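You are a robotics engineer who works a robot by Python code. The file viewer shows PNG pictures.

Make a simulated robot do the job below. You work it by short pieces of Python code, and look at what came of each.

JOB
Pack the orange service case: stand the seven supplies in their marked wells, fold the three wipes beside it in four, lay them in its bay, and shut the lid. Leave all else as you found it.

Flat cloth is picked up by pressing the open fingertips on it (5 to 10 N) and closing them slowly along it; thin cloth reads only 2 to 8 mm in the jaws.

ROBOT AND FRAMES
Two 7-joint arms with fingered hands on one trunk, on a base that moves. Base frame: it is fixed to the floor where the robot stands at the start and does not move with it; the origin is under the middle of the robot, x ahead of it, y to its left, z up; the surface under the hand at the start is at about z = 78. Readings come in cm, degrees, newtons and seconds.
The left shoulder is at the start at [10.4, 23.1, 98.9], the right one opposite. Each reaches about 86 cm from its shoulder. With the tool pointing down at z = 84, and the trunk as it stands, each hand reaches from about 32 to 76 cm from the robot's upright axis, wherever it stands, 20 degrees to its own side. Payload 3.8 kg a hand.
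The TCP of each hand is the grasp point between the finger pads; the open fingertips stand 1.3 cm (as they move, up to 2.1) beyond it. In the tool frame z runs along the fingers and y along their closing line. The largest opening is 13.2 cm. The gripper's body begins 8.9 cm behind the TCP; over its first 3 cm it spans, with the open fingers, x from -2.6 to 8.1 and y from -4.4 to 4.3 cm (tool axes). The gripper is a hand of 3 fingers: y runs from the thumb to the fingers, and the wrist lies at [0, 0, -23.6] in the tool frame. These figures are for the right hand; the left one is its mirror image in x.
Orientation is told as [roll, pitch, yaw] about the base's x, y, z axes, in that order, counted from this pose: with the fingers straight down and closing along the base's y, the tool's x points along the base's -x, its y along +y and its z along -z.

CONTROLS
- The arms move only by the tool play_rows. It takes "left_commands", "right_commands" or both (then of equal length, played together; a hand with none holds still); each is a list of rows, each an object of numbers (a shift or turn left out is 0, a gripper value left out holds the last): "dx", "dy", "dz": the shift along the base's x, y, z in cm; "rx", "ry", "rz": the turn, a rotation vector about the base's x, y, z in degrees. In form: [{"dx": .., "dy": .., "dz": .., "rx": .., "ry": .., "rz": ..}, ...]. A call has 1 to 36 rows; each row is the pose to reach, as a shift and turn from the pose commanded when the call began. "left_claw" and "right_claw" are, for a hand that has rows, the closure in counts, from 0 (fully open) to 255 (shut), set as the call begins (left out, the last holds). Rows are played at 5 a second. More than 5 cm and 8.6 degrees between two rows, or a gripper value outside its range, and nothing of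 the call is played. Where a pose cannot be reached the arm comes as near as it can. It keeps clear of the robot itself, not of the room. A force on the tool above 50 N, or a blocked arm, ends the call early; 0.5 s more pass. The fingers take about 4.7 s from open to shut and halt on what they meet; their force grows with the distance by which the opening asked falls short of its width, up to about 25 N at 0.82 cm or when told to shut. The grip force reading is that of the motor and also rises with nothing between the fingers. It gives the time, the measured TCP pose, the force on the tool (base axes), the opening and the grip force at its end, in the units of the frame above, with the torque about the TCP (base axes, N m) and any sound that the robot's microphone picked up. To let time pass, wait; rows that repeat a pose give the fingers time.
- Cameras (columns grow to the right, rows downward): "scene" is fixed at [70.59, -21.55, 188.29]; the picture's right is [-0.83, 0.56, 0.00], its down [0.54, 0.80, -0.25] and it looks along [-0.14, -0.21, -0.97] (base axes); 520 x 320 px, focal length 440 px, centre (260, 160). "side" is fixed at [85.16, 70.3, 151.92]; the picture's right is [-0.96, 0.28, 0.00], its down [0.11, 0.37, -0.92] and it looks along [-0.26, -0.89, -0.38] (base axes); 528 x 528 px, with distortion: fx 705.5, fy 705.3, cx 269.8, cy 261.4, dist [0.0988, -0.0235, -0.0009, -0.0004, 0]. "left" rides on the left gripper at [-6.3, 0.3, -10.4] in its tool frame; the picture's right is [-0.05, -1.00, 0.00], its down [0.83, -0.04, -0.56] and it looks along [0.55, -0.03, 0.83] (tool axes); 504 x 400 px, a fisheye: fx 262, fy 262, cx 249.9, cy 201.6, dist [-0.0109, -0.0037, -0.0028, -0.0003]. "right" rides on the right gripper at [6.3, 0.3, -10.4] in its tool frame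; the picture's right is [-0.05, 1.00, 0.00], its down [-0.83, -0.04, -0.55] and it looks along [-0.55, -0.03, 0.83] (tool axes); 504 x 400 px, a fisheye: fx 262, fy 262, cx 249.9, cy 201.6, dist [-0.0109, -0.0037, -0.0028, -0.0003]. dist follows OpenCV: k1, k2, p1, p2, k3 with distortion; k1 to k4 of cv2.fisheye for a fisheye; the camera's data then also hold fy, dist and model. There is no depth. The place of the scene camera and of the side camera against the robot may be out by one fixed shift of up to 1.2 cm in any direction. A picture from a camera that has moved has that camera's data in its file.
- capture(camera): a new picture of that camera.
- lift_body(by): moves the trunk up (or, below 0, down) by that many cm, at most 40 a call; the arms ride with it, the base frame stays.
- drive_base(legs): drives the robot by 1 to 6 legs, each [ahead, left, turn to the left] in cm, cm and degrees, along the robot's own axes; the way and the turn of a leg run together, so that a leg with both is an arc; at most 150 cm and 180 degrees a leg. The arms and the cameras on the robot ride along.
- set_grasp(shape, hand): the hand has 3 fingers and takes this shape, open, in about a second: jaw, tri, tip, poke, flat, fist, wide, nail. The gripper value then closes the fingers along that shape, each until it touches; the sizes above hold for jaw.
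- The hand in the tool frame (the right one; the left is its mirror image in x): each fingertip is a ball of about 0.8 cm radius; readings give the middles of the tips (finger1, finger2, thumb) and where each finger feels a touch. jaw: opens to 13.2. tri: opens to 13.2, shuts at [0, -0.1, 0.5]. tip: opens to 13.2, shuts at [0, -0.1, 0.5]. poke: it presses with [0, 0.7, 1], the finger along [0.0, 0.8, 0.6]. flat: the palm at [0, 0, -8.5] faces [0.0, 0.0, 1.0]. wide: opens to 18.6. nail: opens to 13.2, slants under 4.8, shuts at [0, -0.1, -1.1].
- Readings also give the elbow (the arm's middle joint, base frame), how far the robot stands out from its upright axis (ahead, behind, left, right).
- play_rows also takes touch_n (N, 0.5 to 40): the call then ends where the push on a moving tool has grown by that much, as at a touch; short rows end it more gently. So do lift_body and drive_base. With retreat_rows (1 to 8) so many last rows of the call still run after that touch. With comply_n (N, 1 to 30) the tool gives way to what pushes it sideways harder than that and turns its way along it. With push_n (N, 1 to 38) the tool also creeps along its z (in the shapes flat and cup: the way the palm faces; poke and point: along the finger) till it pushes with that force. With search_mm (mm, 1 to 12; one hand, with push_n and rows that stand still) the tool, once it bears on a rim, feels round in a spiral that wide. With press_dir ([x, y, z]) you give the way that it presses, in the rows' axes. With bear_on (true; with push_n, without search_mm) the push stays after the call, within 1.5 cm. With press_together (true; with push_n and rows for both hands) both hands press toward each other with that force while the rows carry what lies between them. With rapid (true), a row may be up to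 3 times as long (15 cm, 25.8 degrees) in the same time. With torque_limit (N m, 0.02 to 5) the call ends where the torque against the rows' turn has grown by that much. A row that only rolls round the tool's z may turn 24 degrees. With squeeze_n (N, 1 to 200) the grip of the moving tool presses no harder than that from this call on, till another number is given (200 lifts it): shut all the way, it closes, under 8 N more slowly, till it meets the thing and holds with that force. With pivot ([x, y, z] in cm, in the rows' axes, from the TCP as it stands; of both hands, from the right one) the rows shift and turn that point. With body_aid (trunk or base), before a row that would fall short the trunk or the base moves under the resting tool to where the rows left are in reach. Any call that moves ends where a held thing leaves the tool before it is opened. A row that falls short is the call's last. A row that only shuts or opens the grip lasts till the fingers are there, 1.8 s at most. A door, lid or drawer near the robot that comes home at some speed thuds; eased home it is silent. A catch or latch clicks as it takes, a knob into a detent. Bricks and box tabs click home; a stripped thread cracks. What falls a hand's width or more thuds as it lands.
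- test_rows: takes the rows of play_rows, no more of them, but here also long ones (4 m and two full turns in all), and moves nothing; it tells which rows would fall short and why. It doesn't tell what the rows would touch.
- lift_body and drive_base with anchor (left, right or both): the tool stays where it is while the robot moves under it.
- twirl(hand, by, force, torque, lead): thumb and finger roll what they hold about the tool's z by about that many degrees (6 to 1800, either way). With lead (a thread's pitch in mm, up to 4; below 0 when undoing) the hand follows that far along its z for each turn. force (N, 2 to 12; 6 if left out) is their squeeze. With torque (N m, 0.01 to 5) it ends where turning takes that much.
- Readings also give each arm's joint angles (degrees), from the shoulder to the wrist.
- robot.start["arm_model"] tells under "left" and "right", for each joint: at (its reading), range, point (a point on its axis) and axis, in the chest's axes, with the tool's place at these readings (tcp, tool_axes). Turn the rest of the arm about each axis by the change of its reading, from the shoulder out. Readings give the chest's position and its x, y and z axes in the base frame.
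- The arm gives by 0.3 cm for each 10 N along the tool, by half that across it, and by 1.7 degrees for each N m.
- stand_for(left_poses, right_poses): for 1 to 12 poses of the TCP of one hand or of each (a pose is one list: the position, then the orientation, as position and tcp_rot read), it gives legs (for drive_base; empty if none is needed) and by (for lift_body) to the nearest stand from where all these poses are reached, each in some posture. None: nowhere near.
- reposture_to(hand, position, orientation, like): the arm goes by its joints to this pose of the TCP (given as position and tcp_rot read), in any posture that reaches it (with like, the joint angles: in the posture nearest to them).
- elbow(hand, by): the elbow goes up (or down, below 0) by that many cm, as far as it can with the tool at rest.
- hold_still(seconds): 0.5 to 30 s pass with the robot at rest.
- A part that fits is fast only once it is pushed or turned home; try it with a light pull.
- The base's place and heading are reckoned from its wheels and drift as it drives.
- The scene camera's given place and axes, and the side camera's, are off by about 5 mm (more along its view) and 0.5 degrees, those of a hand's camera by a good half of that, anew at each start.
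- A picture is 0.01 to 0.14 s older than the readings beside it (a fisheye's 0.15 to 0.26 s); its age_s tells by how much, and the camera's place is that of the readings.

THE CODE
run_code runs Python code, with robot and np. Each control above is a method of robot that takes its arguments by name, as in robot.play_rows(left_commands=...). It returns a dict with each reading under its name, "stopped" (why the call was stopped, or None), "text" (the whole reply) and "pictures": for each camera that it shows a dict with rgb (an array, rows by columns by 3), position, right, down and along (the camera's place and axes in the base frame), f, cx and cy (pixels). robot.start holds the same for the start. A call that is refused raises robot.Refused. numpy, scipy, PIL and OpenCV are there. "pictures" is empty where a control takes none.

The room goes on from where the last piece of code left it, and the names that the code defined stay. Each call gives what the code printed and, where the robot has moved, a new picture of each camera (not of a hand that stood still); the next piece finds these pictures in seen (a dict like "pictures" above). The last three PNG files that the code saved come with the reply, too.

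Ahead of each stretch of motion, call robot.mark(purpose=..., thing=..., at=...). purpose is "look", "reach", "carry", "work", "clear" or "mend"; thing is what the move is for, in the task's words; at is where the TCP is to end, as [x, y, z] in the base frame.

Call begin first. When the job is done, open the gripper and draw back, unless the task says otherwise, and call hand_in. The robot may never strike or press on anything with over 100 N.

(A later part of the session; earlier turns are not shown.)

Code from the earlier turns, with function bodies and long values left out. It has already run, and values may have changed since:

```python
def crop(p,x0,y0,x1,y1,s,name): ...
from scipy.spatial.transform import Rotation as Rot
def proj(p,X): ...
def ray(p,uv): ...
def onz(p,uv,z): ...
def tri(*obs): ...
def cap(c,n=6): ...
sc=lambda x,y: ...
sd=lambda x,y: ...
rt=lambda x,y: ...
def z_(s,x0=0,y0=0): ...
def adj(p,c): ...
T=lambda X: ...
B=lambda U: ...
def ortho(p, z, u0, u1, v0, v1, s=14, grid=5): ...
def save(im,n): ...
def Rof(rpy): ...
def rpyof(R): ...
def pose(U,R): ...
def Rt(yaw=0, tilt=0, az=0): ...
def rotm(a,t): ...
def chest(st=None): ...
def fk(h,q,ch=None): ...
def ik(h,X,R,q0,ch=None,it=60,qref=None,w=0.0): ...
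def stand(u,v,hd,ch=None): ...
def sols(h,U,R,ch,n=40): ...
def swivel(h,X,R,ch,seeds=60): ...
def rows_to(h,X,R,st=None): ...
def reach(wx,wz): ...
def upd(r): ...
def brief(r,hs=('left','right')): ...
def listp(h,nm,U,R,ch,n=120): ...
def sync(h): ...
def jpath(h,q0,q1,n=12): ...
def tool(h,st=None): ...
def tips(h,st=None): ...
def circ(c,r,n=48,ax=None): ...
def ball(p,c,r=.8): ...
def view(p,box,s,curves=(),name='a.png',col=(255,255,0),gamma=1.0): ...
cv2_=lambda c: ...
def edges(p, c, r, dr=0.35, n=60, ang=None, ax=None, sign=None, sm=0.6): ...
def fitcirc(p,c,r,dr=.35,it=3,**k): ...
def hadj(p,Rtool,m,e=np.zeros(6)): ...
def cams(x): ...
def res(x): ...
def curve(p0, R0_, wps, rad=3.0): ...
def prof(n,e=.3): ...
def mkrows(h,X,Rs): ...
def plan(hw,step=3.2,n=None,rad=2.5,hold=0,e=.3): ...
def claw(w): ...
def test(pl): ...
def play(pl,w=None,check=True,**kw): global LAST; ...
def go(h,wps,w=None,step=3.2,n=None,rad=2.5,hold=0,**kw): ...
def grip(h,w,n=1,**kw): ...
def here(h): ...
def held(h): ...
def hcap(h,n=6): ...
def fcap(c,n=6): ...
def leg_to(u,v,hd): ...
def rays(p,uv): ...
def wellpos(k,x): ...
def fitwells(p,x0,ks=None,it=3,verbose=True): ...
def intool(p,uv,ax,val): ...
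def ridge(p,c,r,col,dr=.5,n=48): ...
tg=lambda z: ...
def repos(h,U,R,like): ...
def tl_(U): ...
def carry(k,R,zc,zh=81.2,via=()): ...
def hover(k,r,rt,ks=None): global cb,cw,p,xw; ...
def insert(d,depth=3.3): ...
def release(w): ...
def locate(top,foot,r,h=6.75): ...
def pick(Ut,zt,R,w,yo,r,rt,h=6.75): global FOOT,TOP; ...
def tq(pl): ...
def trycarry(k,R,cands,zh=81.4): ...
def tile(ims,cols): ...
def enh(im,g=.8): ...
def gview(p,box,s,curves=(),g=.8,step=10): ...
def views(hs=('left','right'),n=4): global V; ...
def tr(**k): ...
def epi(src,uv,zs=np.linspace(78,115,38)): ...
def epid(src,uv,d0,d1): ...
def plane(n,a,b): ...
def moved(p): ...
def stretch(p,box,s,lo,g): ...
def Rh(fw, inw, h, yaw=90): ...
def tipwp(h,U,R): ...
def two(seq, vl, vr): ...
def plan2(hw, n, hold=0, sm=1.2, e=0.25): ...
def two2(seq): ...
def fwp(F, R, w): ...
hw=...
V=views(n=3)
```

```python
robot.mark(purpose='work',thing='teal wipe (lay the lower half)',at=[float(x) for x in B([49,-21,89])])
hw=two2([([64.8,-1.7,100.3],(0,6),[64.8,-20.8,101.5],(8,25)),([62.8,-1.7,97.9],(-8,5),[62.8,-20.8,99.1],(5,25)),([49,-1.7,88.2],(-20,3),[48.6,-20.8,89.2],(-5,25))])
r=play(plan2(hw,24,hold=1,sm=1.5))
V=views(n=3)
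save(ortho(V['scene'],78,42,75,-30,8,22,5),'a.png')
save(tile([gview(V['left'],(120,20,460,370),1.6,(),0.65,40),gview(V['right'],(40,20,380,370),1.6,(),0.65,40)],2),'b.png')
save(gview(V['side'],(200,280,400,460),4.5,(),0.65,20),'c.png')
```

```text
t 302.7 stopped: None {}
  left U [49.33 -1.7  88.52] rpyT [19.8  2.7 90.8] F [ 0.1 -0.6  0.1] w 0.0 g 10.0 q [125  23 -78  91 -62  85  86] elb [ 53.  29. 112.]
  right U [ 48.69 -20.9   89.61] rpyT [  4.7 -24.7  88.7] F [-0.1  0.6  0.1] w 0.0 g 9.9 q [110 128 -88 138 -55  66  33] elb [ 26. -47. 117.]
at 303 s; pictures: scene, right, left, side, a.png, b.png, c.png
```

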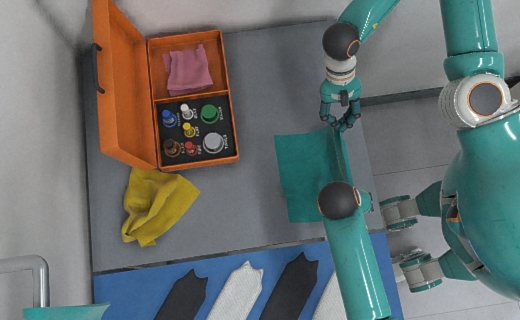

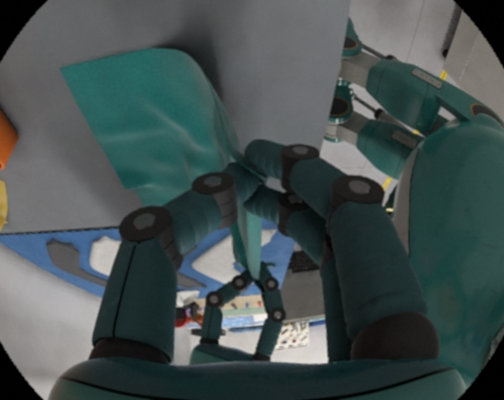

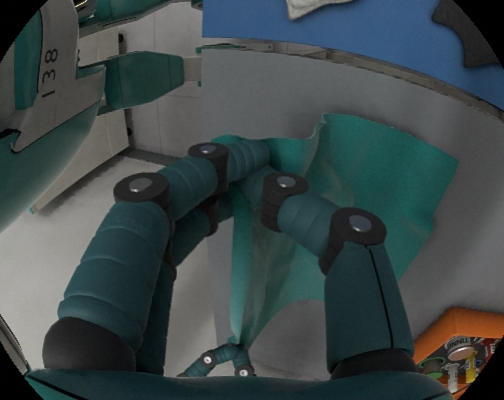

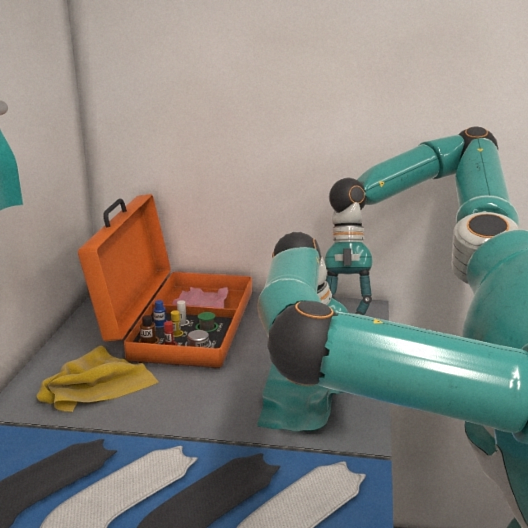

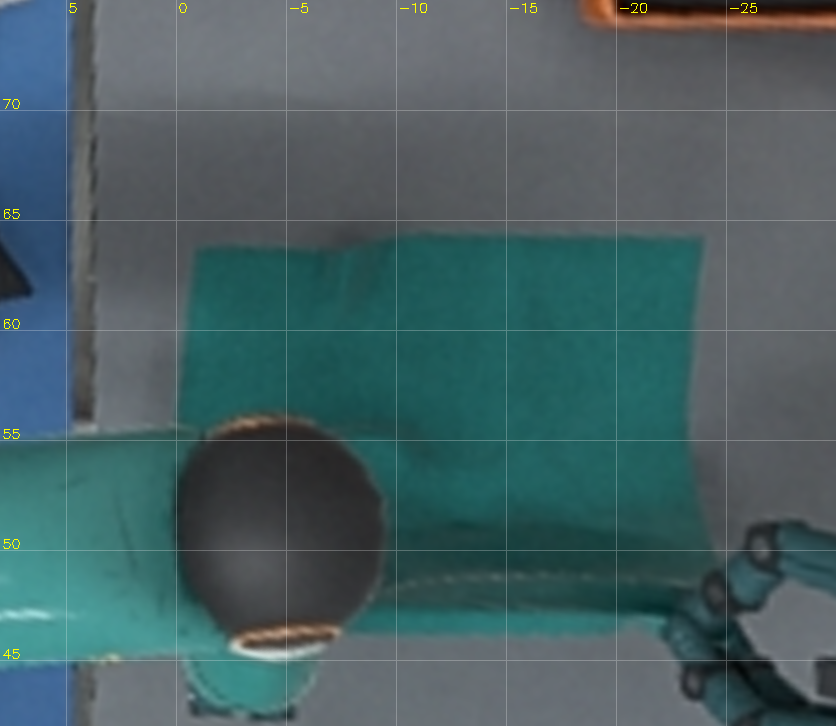

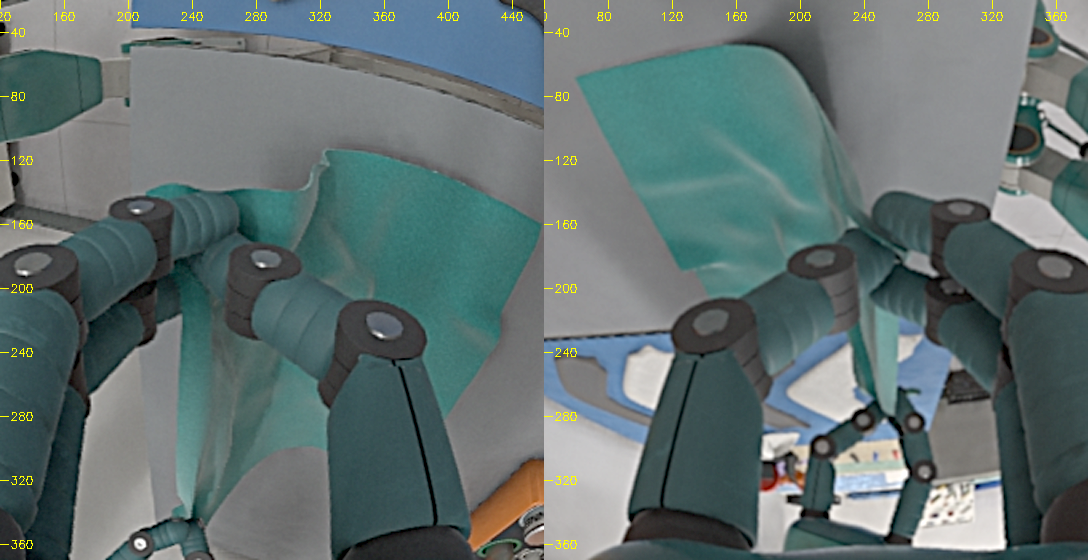

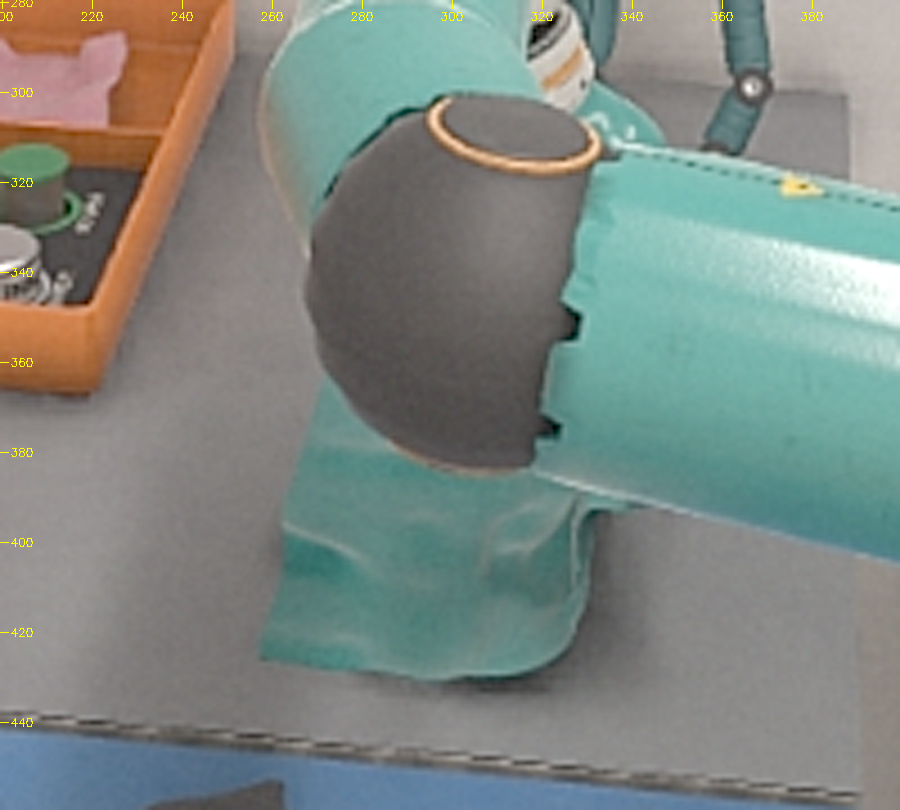

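```python
robot.mark(purpose='work',thing='teal wipe (first fold)',at=[float(x) for x in B([62.5,-22.2,80.6])])
hw=two2([([53,-2.3,87.3],(-23,8),[53.3,-21.3,88.2],(-14,22)),([57.5,-3.0,84.8],(-27,14),[58.3,-21.8,85.4],(-23,18)),([60.9,-3.5,80.3],(-30,18),[62.1,-22.2,80.2],(-30,14))])
r=play(plan2(hw,16,hold=1,sm=1.5))
V=views(n=3)
save(ortho(V['scene'],78,42,75,-30,8,22,5),'a.png')
save(gview(V['left'],(60,60,400,370),3,(),0.6,20),'b.png')
save(gview(V['right'],(100,40,460,370),2.8,(),0.6,20),'c.png')
```

```text
t 306.4 stopped: None {}
  left U [61.3  -3.42 80.6 ] rpyT [29.9 15.6 94.4] F [-0.3 -0.6  0.2] w 0.0 g 10.1 q [113  12 -77  48 -61  90  51] elb [ 52.  25. 104.]
  right U [ 62.35 -22.21  80.57] rpyT [ 29.6 -11.8  86.9] F [-0.2  0.4  0.1] w 0.0 g 10.2 q [104  84 -92  88 -54  88  28] elb [ 49. -40. 111.]
at 306 s; pictures: scene, right, left, side, a.png, b.png, c.png
```

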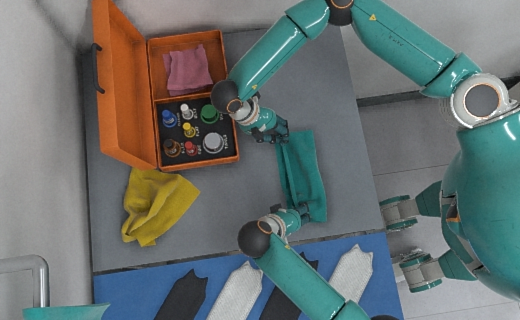

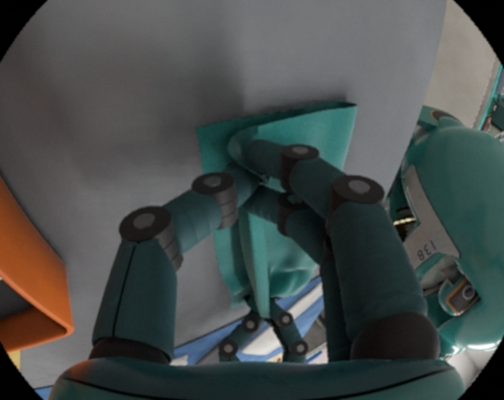

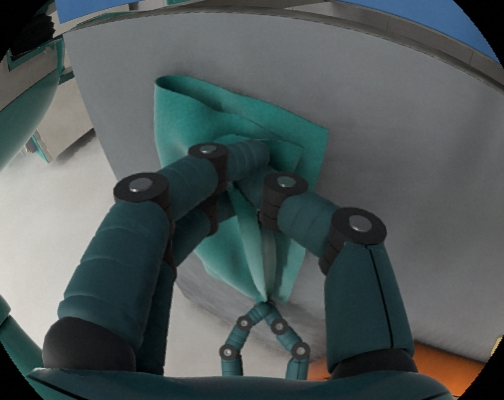

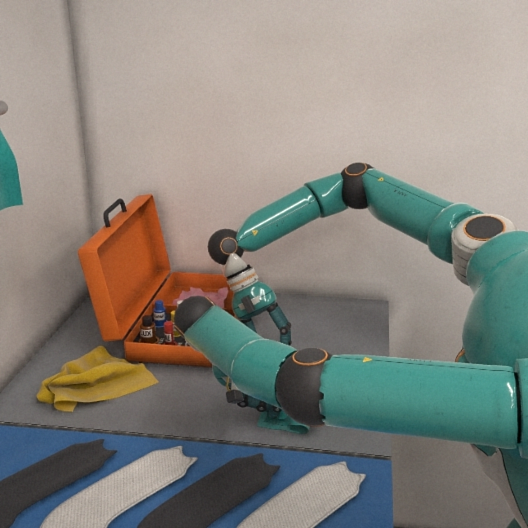

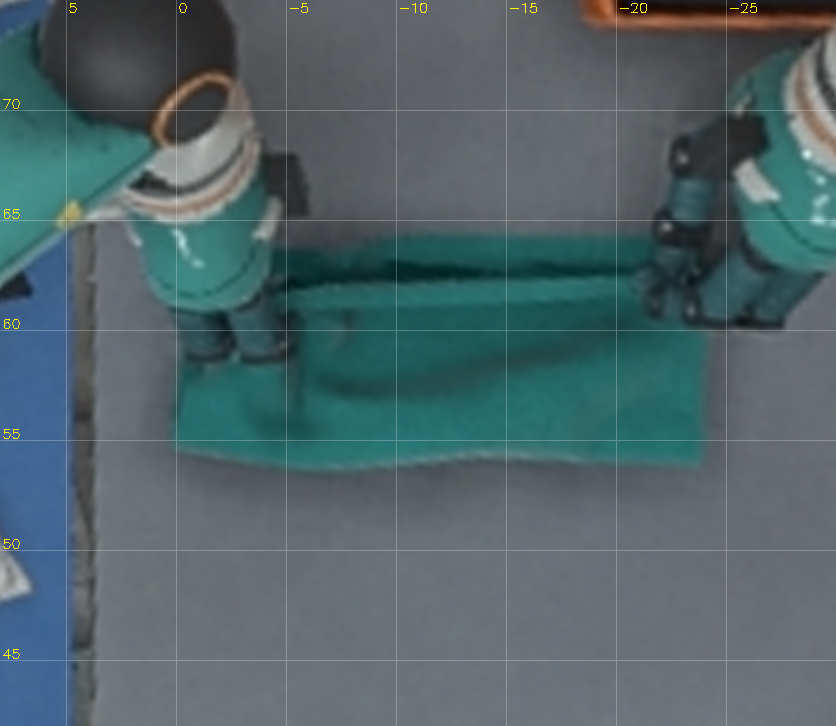

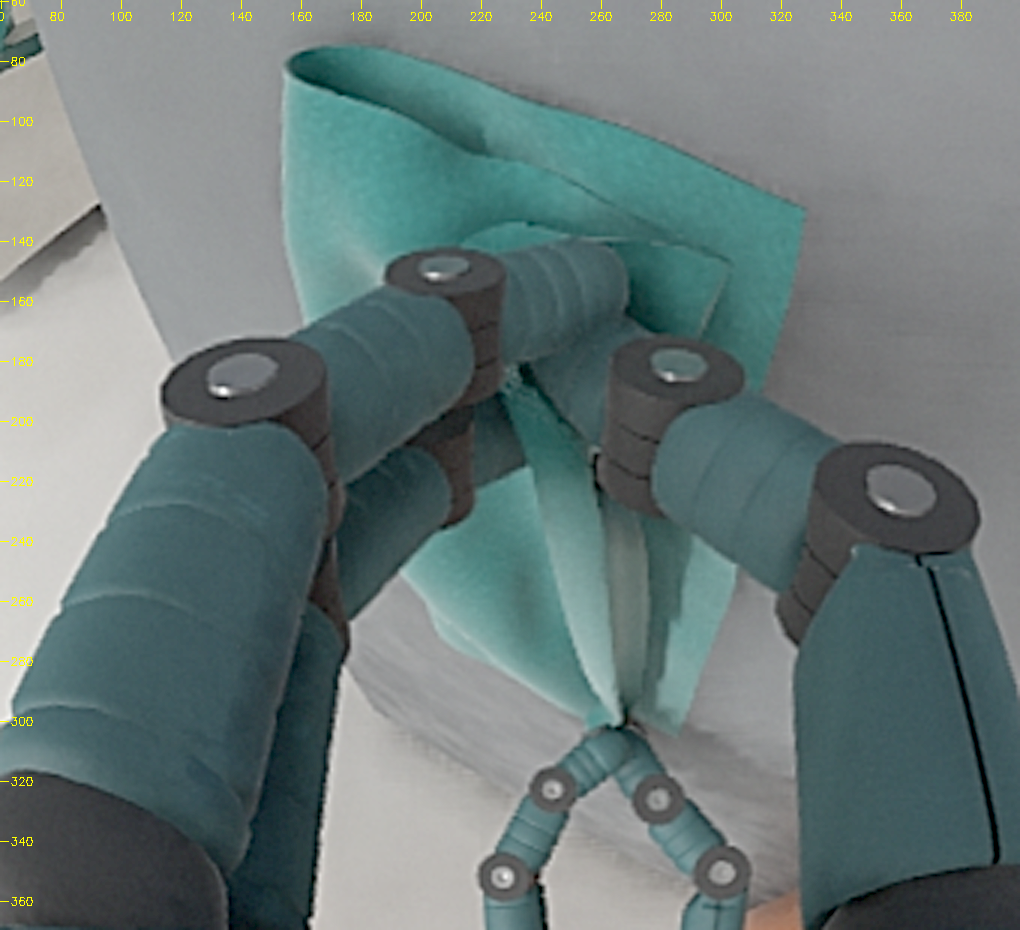

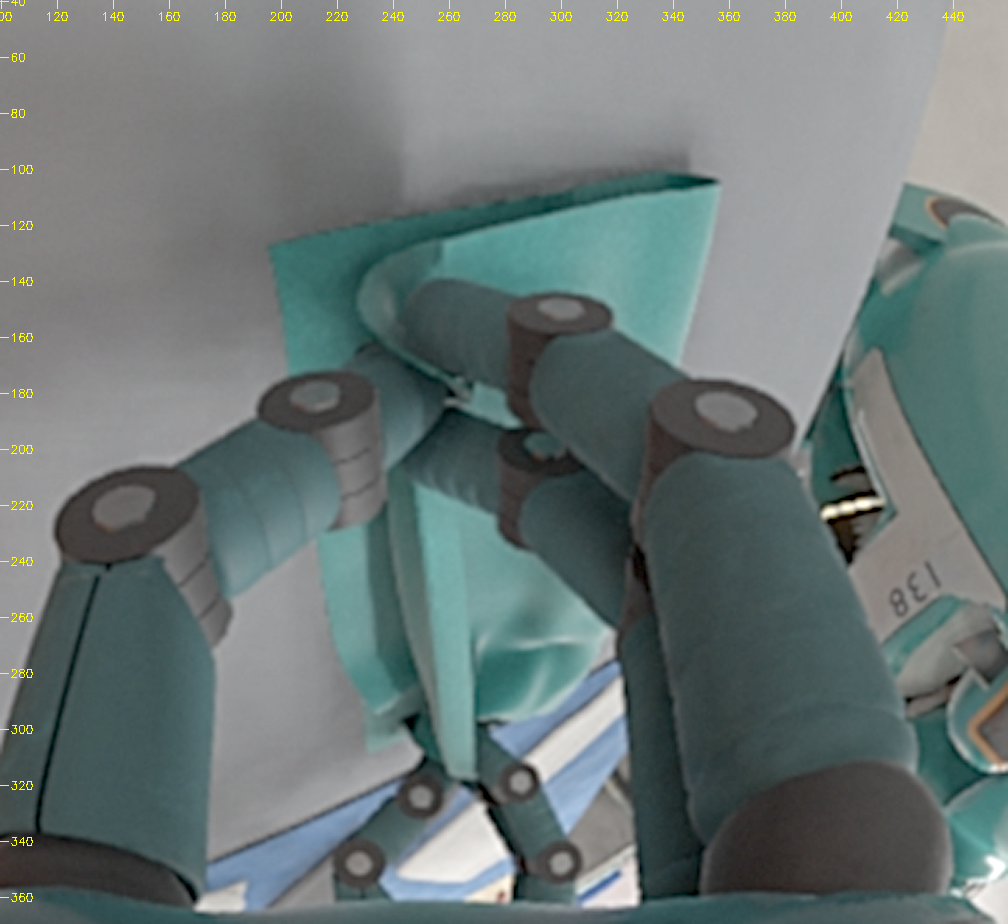

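```python
hw=two2([([56.5,-3.1,84.5],(-34,18),[58.3,-21.9,84.8],(-32,14)),([54.2,-2.9,84.2],(-40,18),[56.6,-21.8,84.6],(-38,14)),([56.8,-3.0,80.5],(-44,20),[60.0,-22.0,80.3],(-44,14))])
r=play(plan2(hw,14,hold=1,sm=1.2))
V=views(n=3)
save(ortho(V['scene'],78,42,75,-30,8,22,5),'a.png')
save(gview(V['left'],(60,60,400,370),3,(),0.6,20),'b.png')
save(gview(V['right'],(100,40,460,370),2.8,(),0.6,20),'c.png')
```

```text
t 309.6 stopped: None {}
  left U [57.26 -2.9  80.68] rpyT [44.1 14.3 96.2] F [ 0.1 -2.2  0.2] w 0.0 g 9.7 q [110   9 -76  42 -54  99  50] elb [ 52.  23. 102.]
  right U [ 60.38 -22.01  80.64] rpyT [44.  -9.9 86. ] F [-0.4  1.8  0. ] w 0.0 g 10.0 q [103  77 -95  79 -49 100  26] elb [ 51. -37. 109.]
at 310 s; pictures: scene, right, left, side, a.png, b.png, c.png
```

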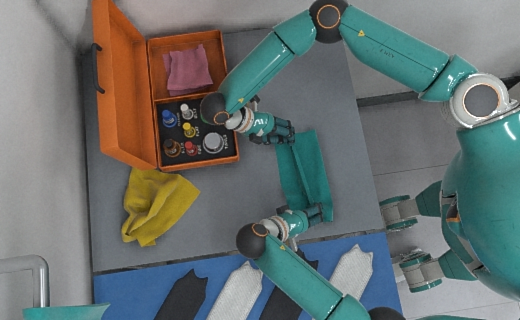

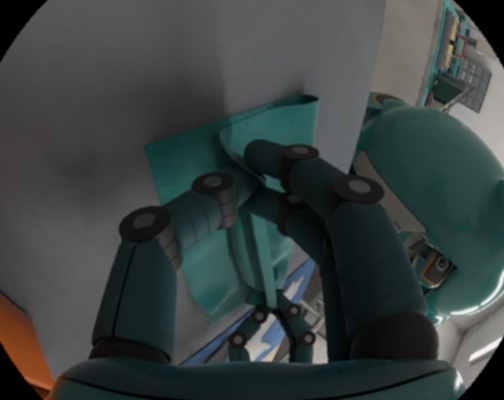

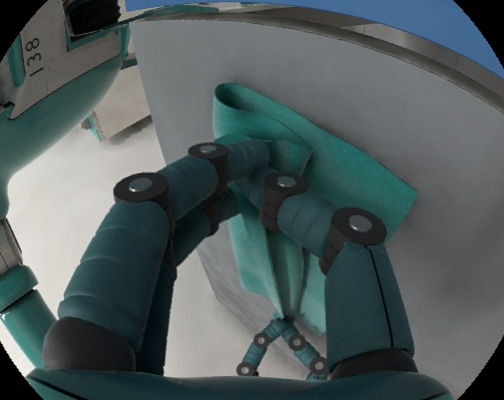

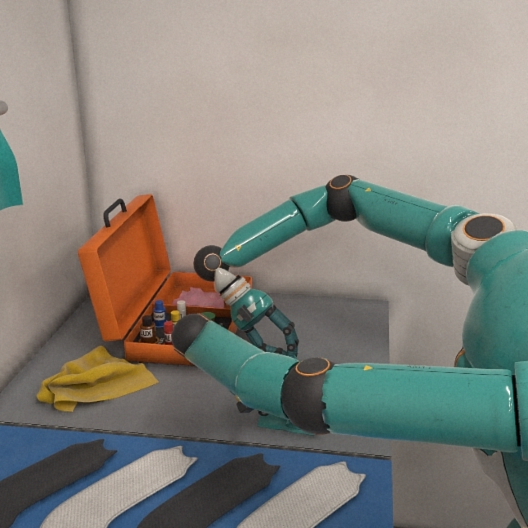

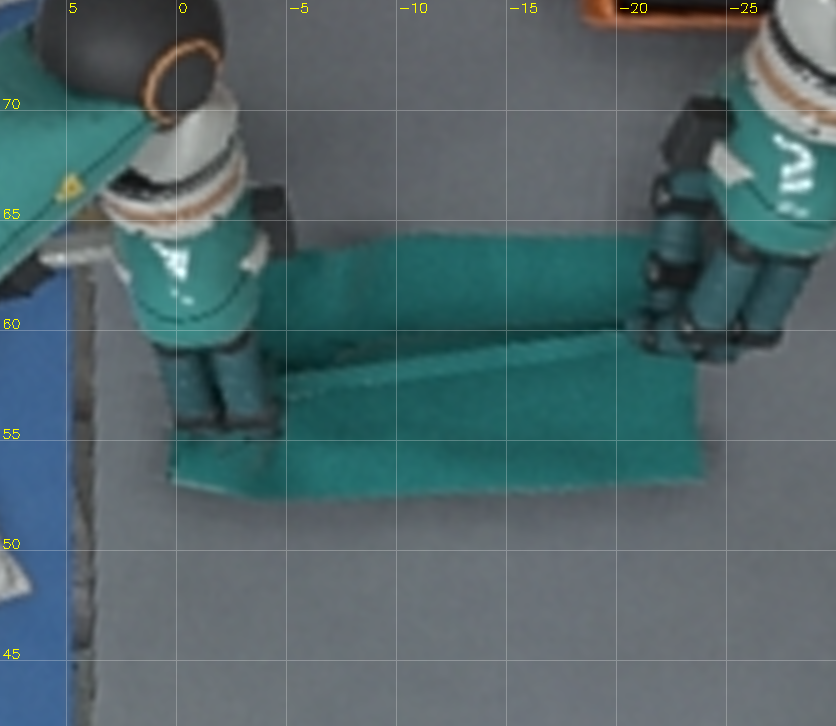

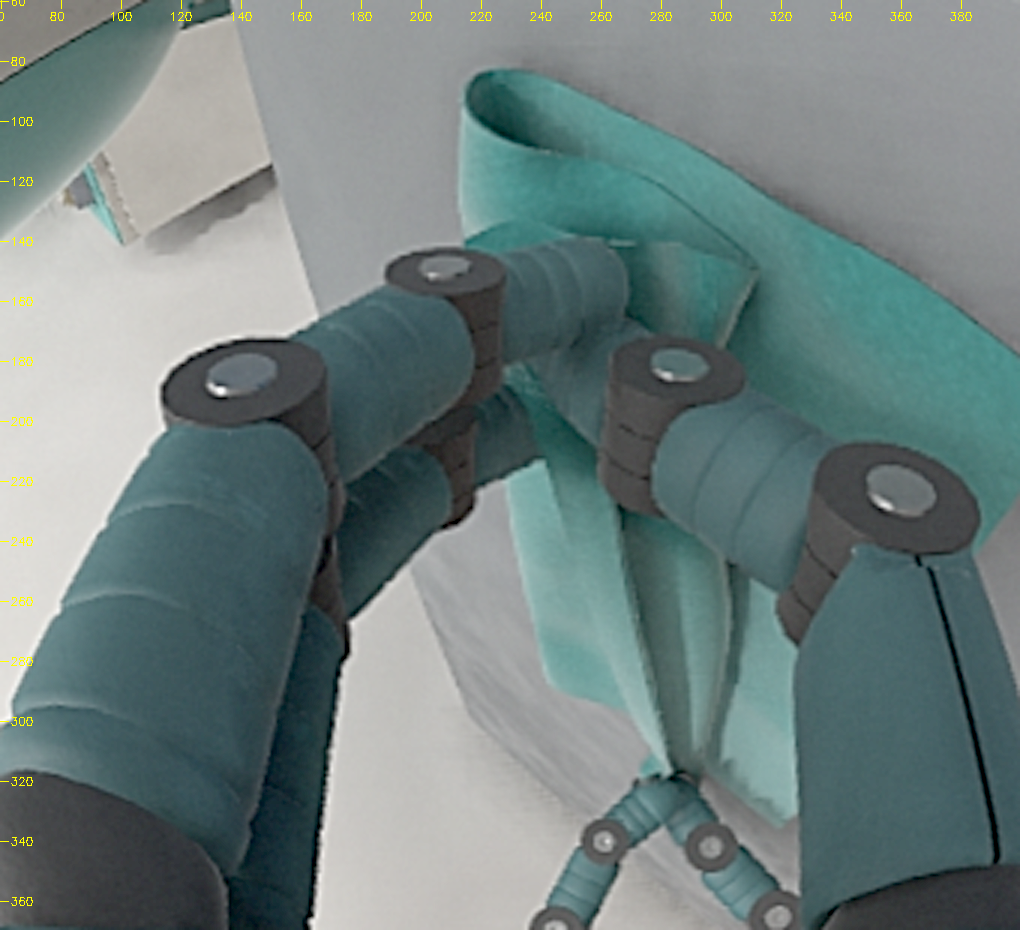

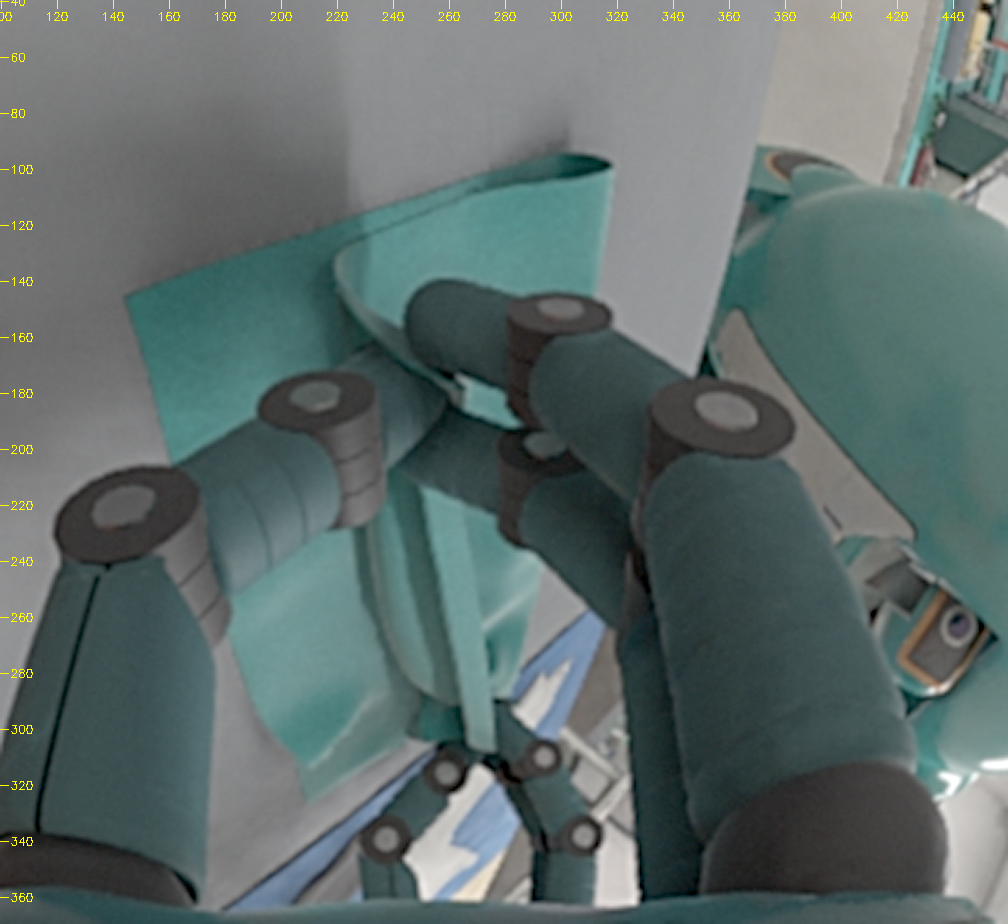

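```python
robot.mark(purpose='work',thing='teal wipe (let go and brush the edge flat)',at=[float(x) for x in B([66,-22.3,84])])
hw=two2([([57.4,-2.9,80.2],(-32,14),[60.5,-22.0,80.1],(-32,9))])
r=play(plan2(hw,4),w={'left':1.5,'right':1.5},squeeze_n=200)
hw=two2([([61,-2.8,79.6],(-22,10),[63.3,-22.2,79.6],(-22,5)),([65.4,-2.6,79.6],(-14,10),[66.2,-22.4,79.6],(-14,3)),([66,-1.5,84],(-10,10),[66,-23,84],(-8,3))])
r=play(plan2(hw,13,hold=1,sm=0.8))
V=views(n=3)
save(ortho(V['scene'],78,42,75,-30,8,22,5),'a.png')
save(gview(V['left'],(20,40,360,350),3,(),0.6,20),'b.png')
save(gview(V['right'],(140,40,500,370),2.8,(),0.6,20),'c.png')
```

```text
t 310.8 stopped: None {}
  left U [57.73 -2.85 80.49] rpyT [32.1 11.7 93.7] F [-0.3 -0.4  0.3] w 1.55 g 0.0 q [112  14 -78  57 -60  90  58] elb [ 53.  26. 103.]
  right U [ 60.71 -22.01  80.52] rpyT [31.9 -7.6 87.9] F [ 0.1 -0.4  0.1] w 1.53 g 0.0 q [105  83 -94  91 -56  90  32] elb [ 49. -40. 111.]
t 313.8 stopped: None {}
  left U [66.21 -1.41 84.42] rpyT [10.4  9.7 91. ] F [-0.2  0.2  0.2] w 1.55 g 0.0 q [121  18 -81  59 -71  83  58] elb [ 53.  27. 109.]
  right U [ 66.08 -22.93  84.43] rpyT [ 8.1 -2.6 89.7] F [ 0.1 -0.5 -0.2] w 1.5 g 0.1 q [111  91 -89 103 -72  82  41] elb [ 46. -42. 114.]
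at 314 s; pictures: scene, right, left, side, a.png, b.png, c.png
```

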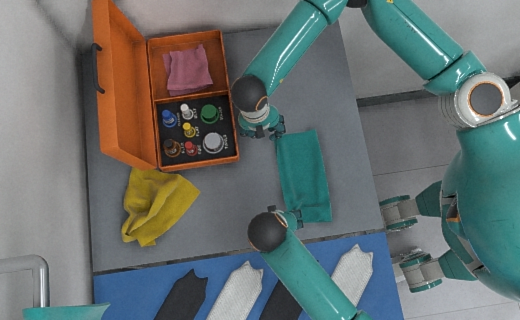

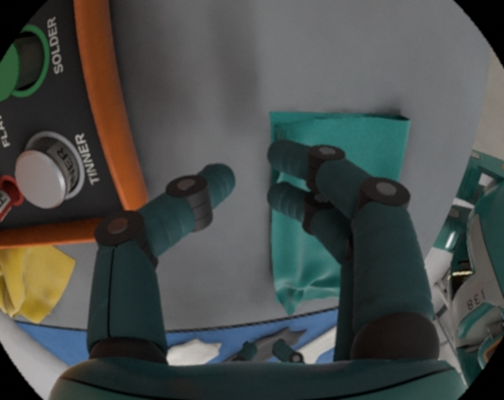

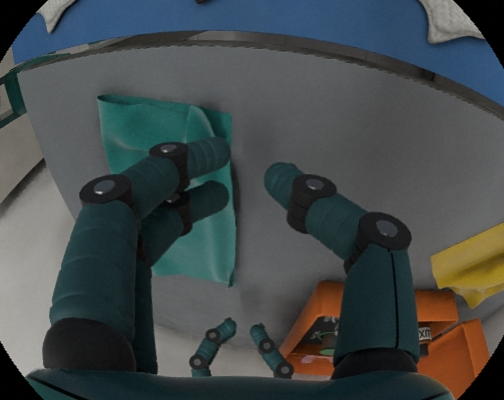

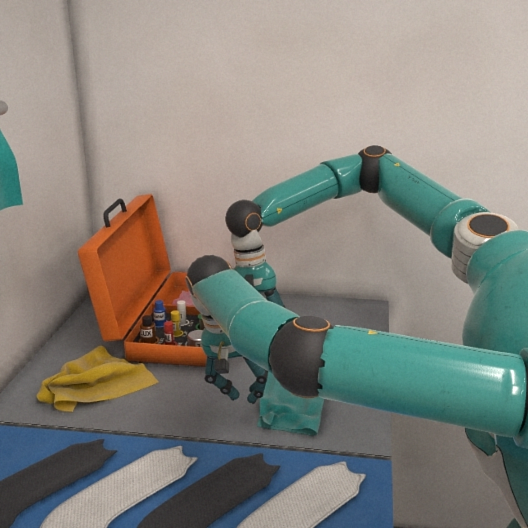

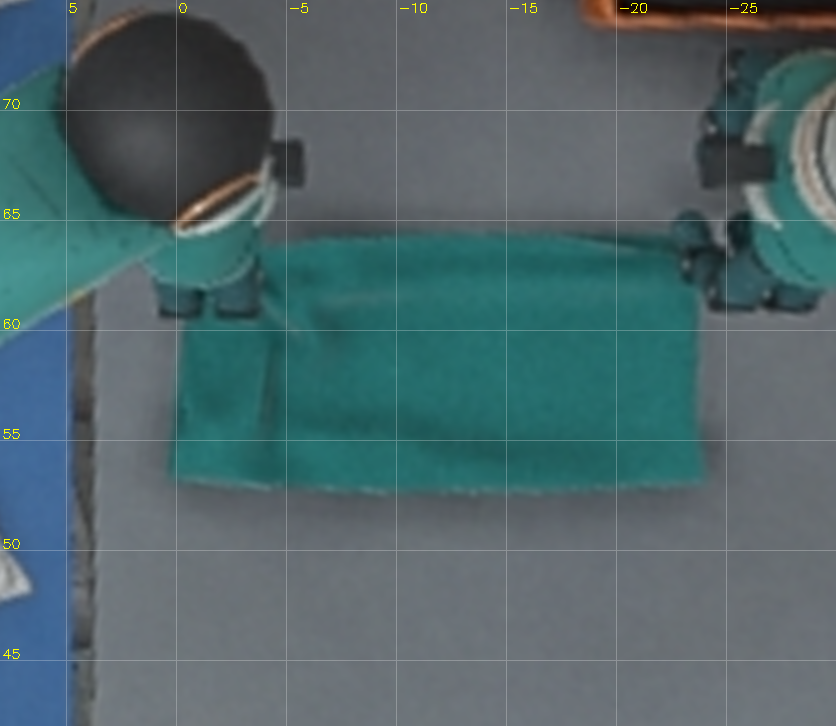

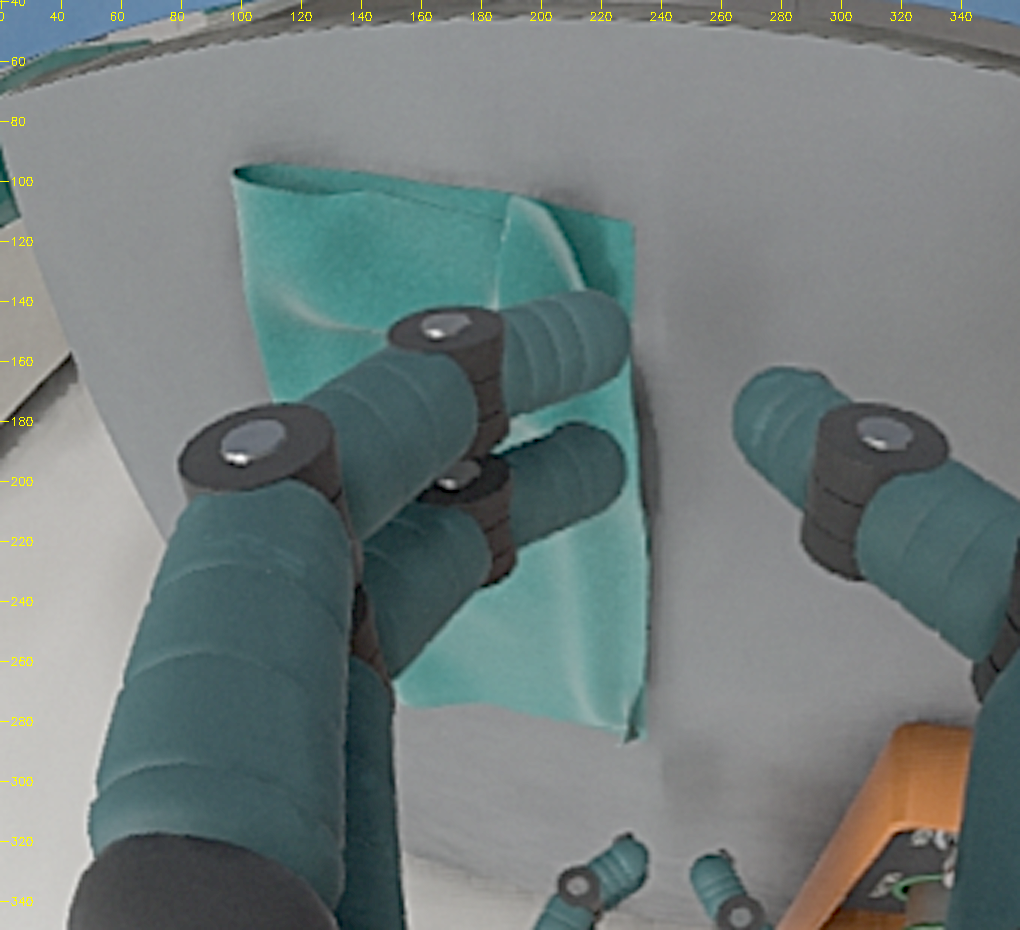

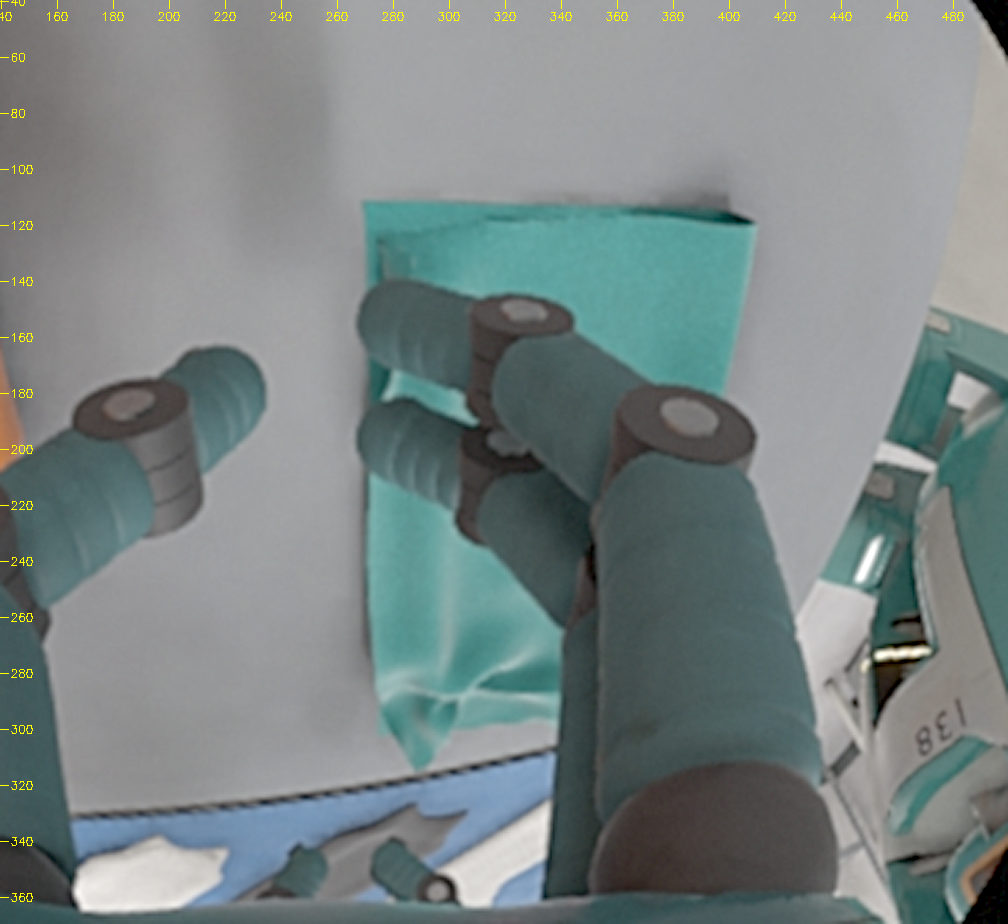

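```python
print('tip',tr(left=(192,104),right=(290,314)))
for uv in [(188,119),(213,138),(231,113),(97,98)]: print(uv,T(onz(V['left'],uv,78.2)).round(1))
for uv in [(270,112),(400,114),(409,119),(335,113)]: print(uv,T(onz(V['right'],uv,78.1)).round(1))
save(gview(V['side'],(240,380,340,450),10,(),0.6,10),'a.png')
save(gview(V['left'],(160,85,250,165),10,(),0.6,10),'b.png')
save(gview(V['right'],(255,260,345,330),10,(),0.6,10),'c.png')
```

```text
tip (array([61.7 ,  0.06, 79.43]), [0.09, 0.09])
(188, 119) [60.9 -1.6 78.2]
(213, 138) [62.7 -3.  78.2]
(231, 113) [64.  -0.9 78.2]
(97, 98) [52.9 -0.  78.2]
(270, 112) [ 63.8 -24.3  78.1]
(400, 114) [ 53.  -23.9  78.1]
(409, 119) [ 51.8 -23.5  78.1]
(335, 113) [ 59.1 -24.   78.1]
at 314 s; pictures: a.png, b.png, c.png
```

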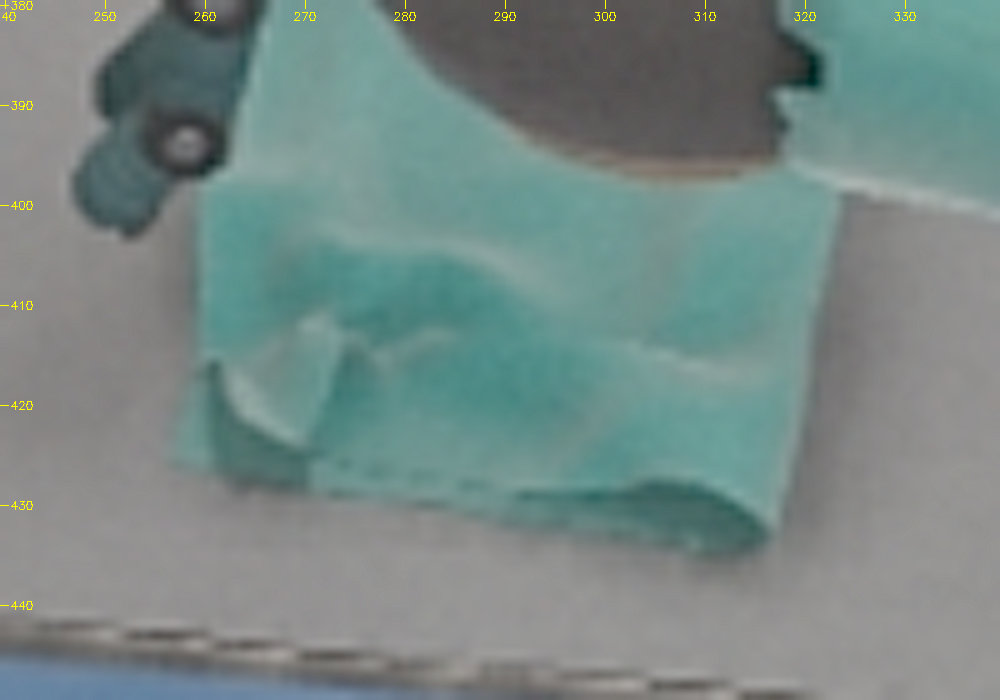

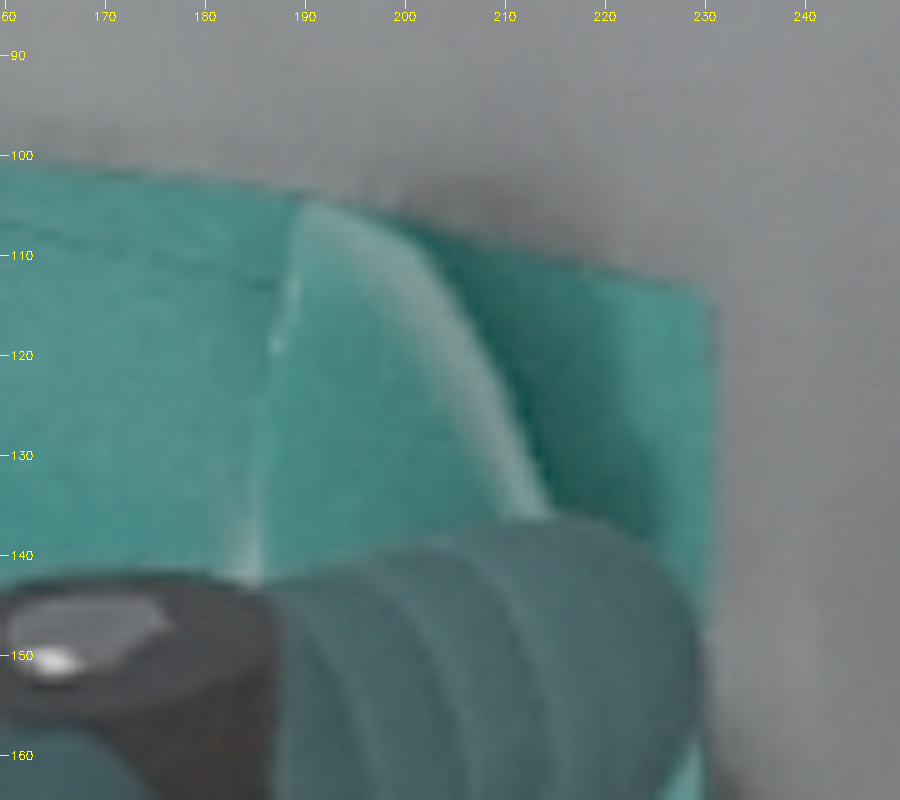

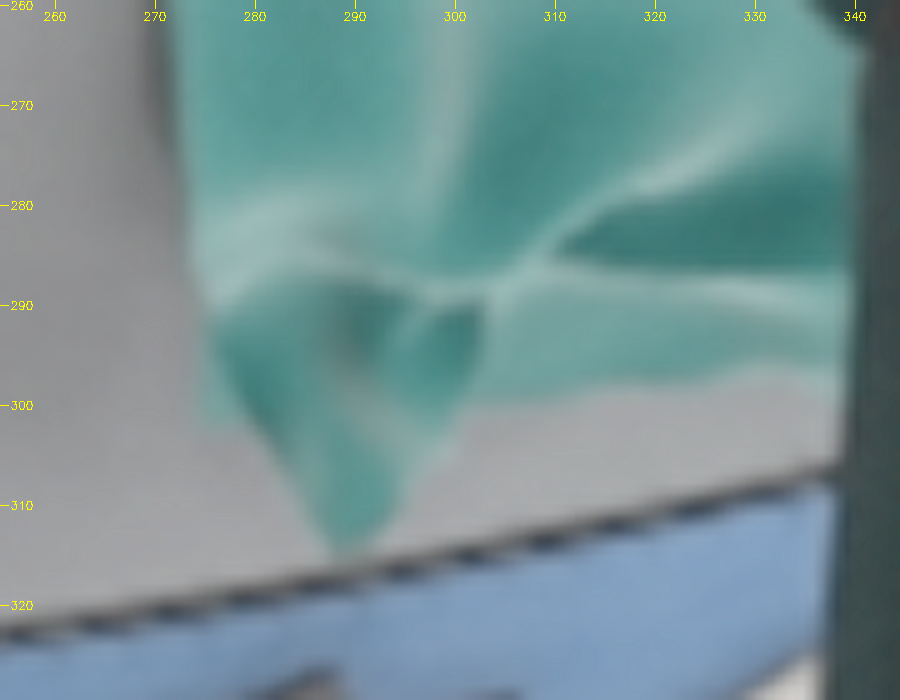

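```python
R3=Rt(179,3.2,98)
g=fwp([58.3,-25.2,79.7],R3,3.4)
robot.mark(purpose='reach',thing='teal wipe (right end, both layers)',at=[float(x) for x in B(g[0])])
pl=plan({'right':[([61,-23.2,85],Rt(135,1,90)),([58.5,-22.8,83],Rt(174,3,98)),g],'left':[([65,8,89],Rt(88,15,-100)),([63,19,92],Rt(85,23,-102))]},n=17,rad=1.5,e=.22)
r=play(pl,{'right':3.4})
V=views(n=3)
save(ortho(V['right'],78.1,48,70,-30,-8,36,2),'a.png')
print(np.array([T(x) for x in tips('right')]).round(2))
```

```text
t 317.7 stopped: None {}
  right U [ 58.3  -22.67  80.28] rpyT [ -3.1  -0.5 179. ] F [ 0.3 -0.5  0. ] w 3.4 g 0.0 q [106 103 -92 128 -85  67 -35] elb [ 40. -45. 114.]
  left U [63.18 18.96 91.89] rpyT [ 3.  22.7 85.9] F [-0.3  0.1  0.3] w 1.55 g 0.0 q [114  63 -72  99 -65  77  48] elb [ 45.  50. 112.]
[[ 59.49 -25.09  79.46]
 [ 57.08 -25.1   79.68]
 [ 58.3  -20.04  80.07]]
at 318 s; pictures: scene, right, left, side, a.png
```

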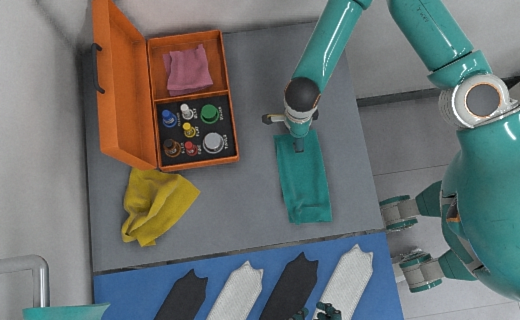

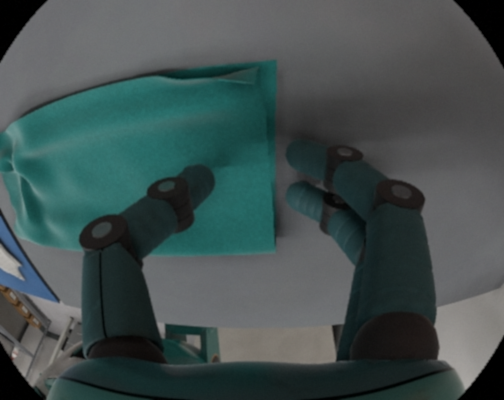

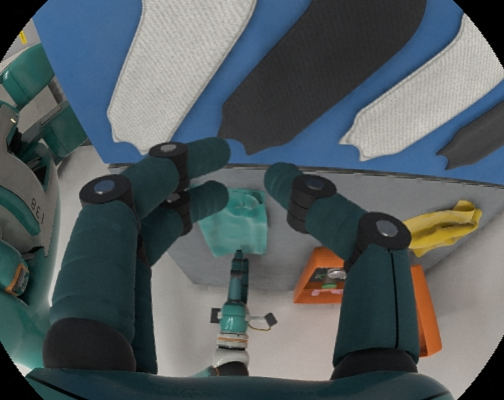

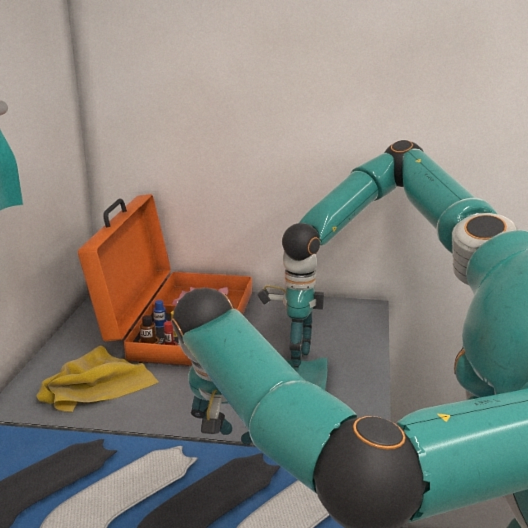

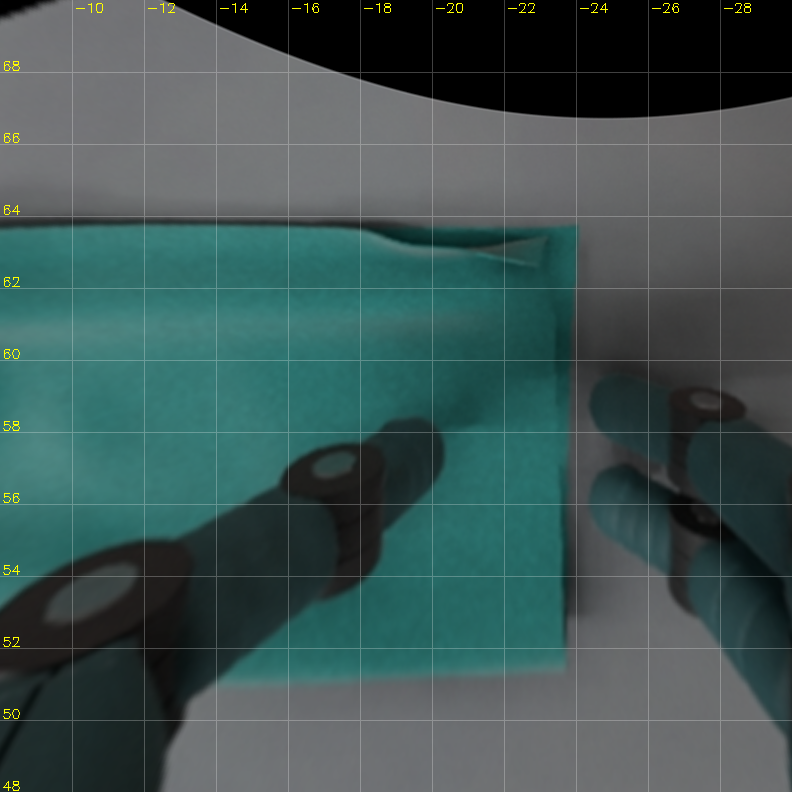

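```python
def sweep(h,R,az,shift,push=2.5,n=8,sq=10):
    p=here(h)
    r=go(h,[(p+np.array([0,0,-1.5]),R)],n=4,touch_n=2)
    print(np.array([T(x) for x in tips(h)]).round(2))
    p=here(h);dd=np.array([np.cos(np.radians(az)),np.sin(np.radians(az)),0])
    X=np.array([B(p+dd*shift*s+np.array([0,0,-.04])) for s in np.r_[np.linspace(1/n,1,n),1,1,1]])
    r=play({h:(X,Rot.from_matrix([R]*len(X)))},{h:0},check=False,squeeze_n=sq,push_n=push)
    print(np.array([T(x) for x in tips(h)]).round(2));return r
r=sweep('right',R3,89,2.1)
V=views(n=3)
save(gview(V['right'],(100,20,400,300),3,(),0.6,20),'a.png')
save(gview(V['side'],(250,330,350,410),9,(),0.6,20),'b.png')
```

```text
t 319.0 stopped: stopped in row 4 (right hand): the force on the tool changed by as much as was asked; the commanded pose now lies on the row's line, as far along as the tool got {}
  right U [ 58.39 -22.64  79.39] rpyT [ -3.1  -0.4 178.9] F [ 0.5 -0.4  0.3] w 3.5 g 0.0 q [104 102 -92 127 -87  66 -34] elb [ 40. -45. 114.]
[[ 59.56 -25.18  78.72]
 [ 57.16 -25.07  78.78]
 [ 58.39 -20.01  79.18]]
t 321.4 stopped: None {}
  right U [ 58.4  -20.54  79.54] rpyT [ -3.3  -0.3 179. ] F [ 0.2 -0.7  0.8] w 0.0 g 10.1 q [105  99 -91 128 -87  66 -30] elb [ 42. -44. 114.]
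[[ 59.68 -20.66  79.  ]
 [ 57.21 -20.75  78.98]
 [ 58.38 -20.54  79.23]]
at 321 s; pictures: scene, right, side, a.png, b.png
```

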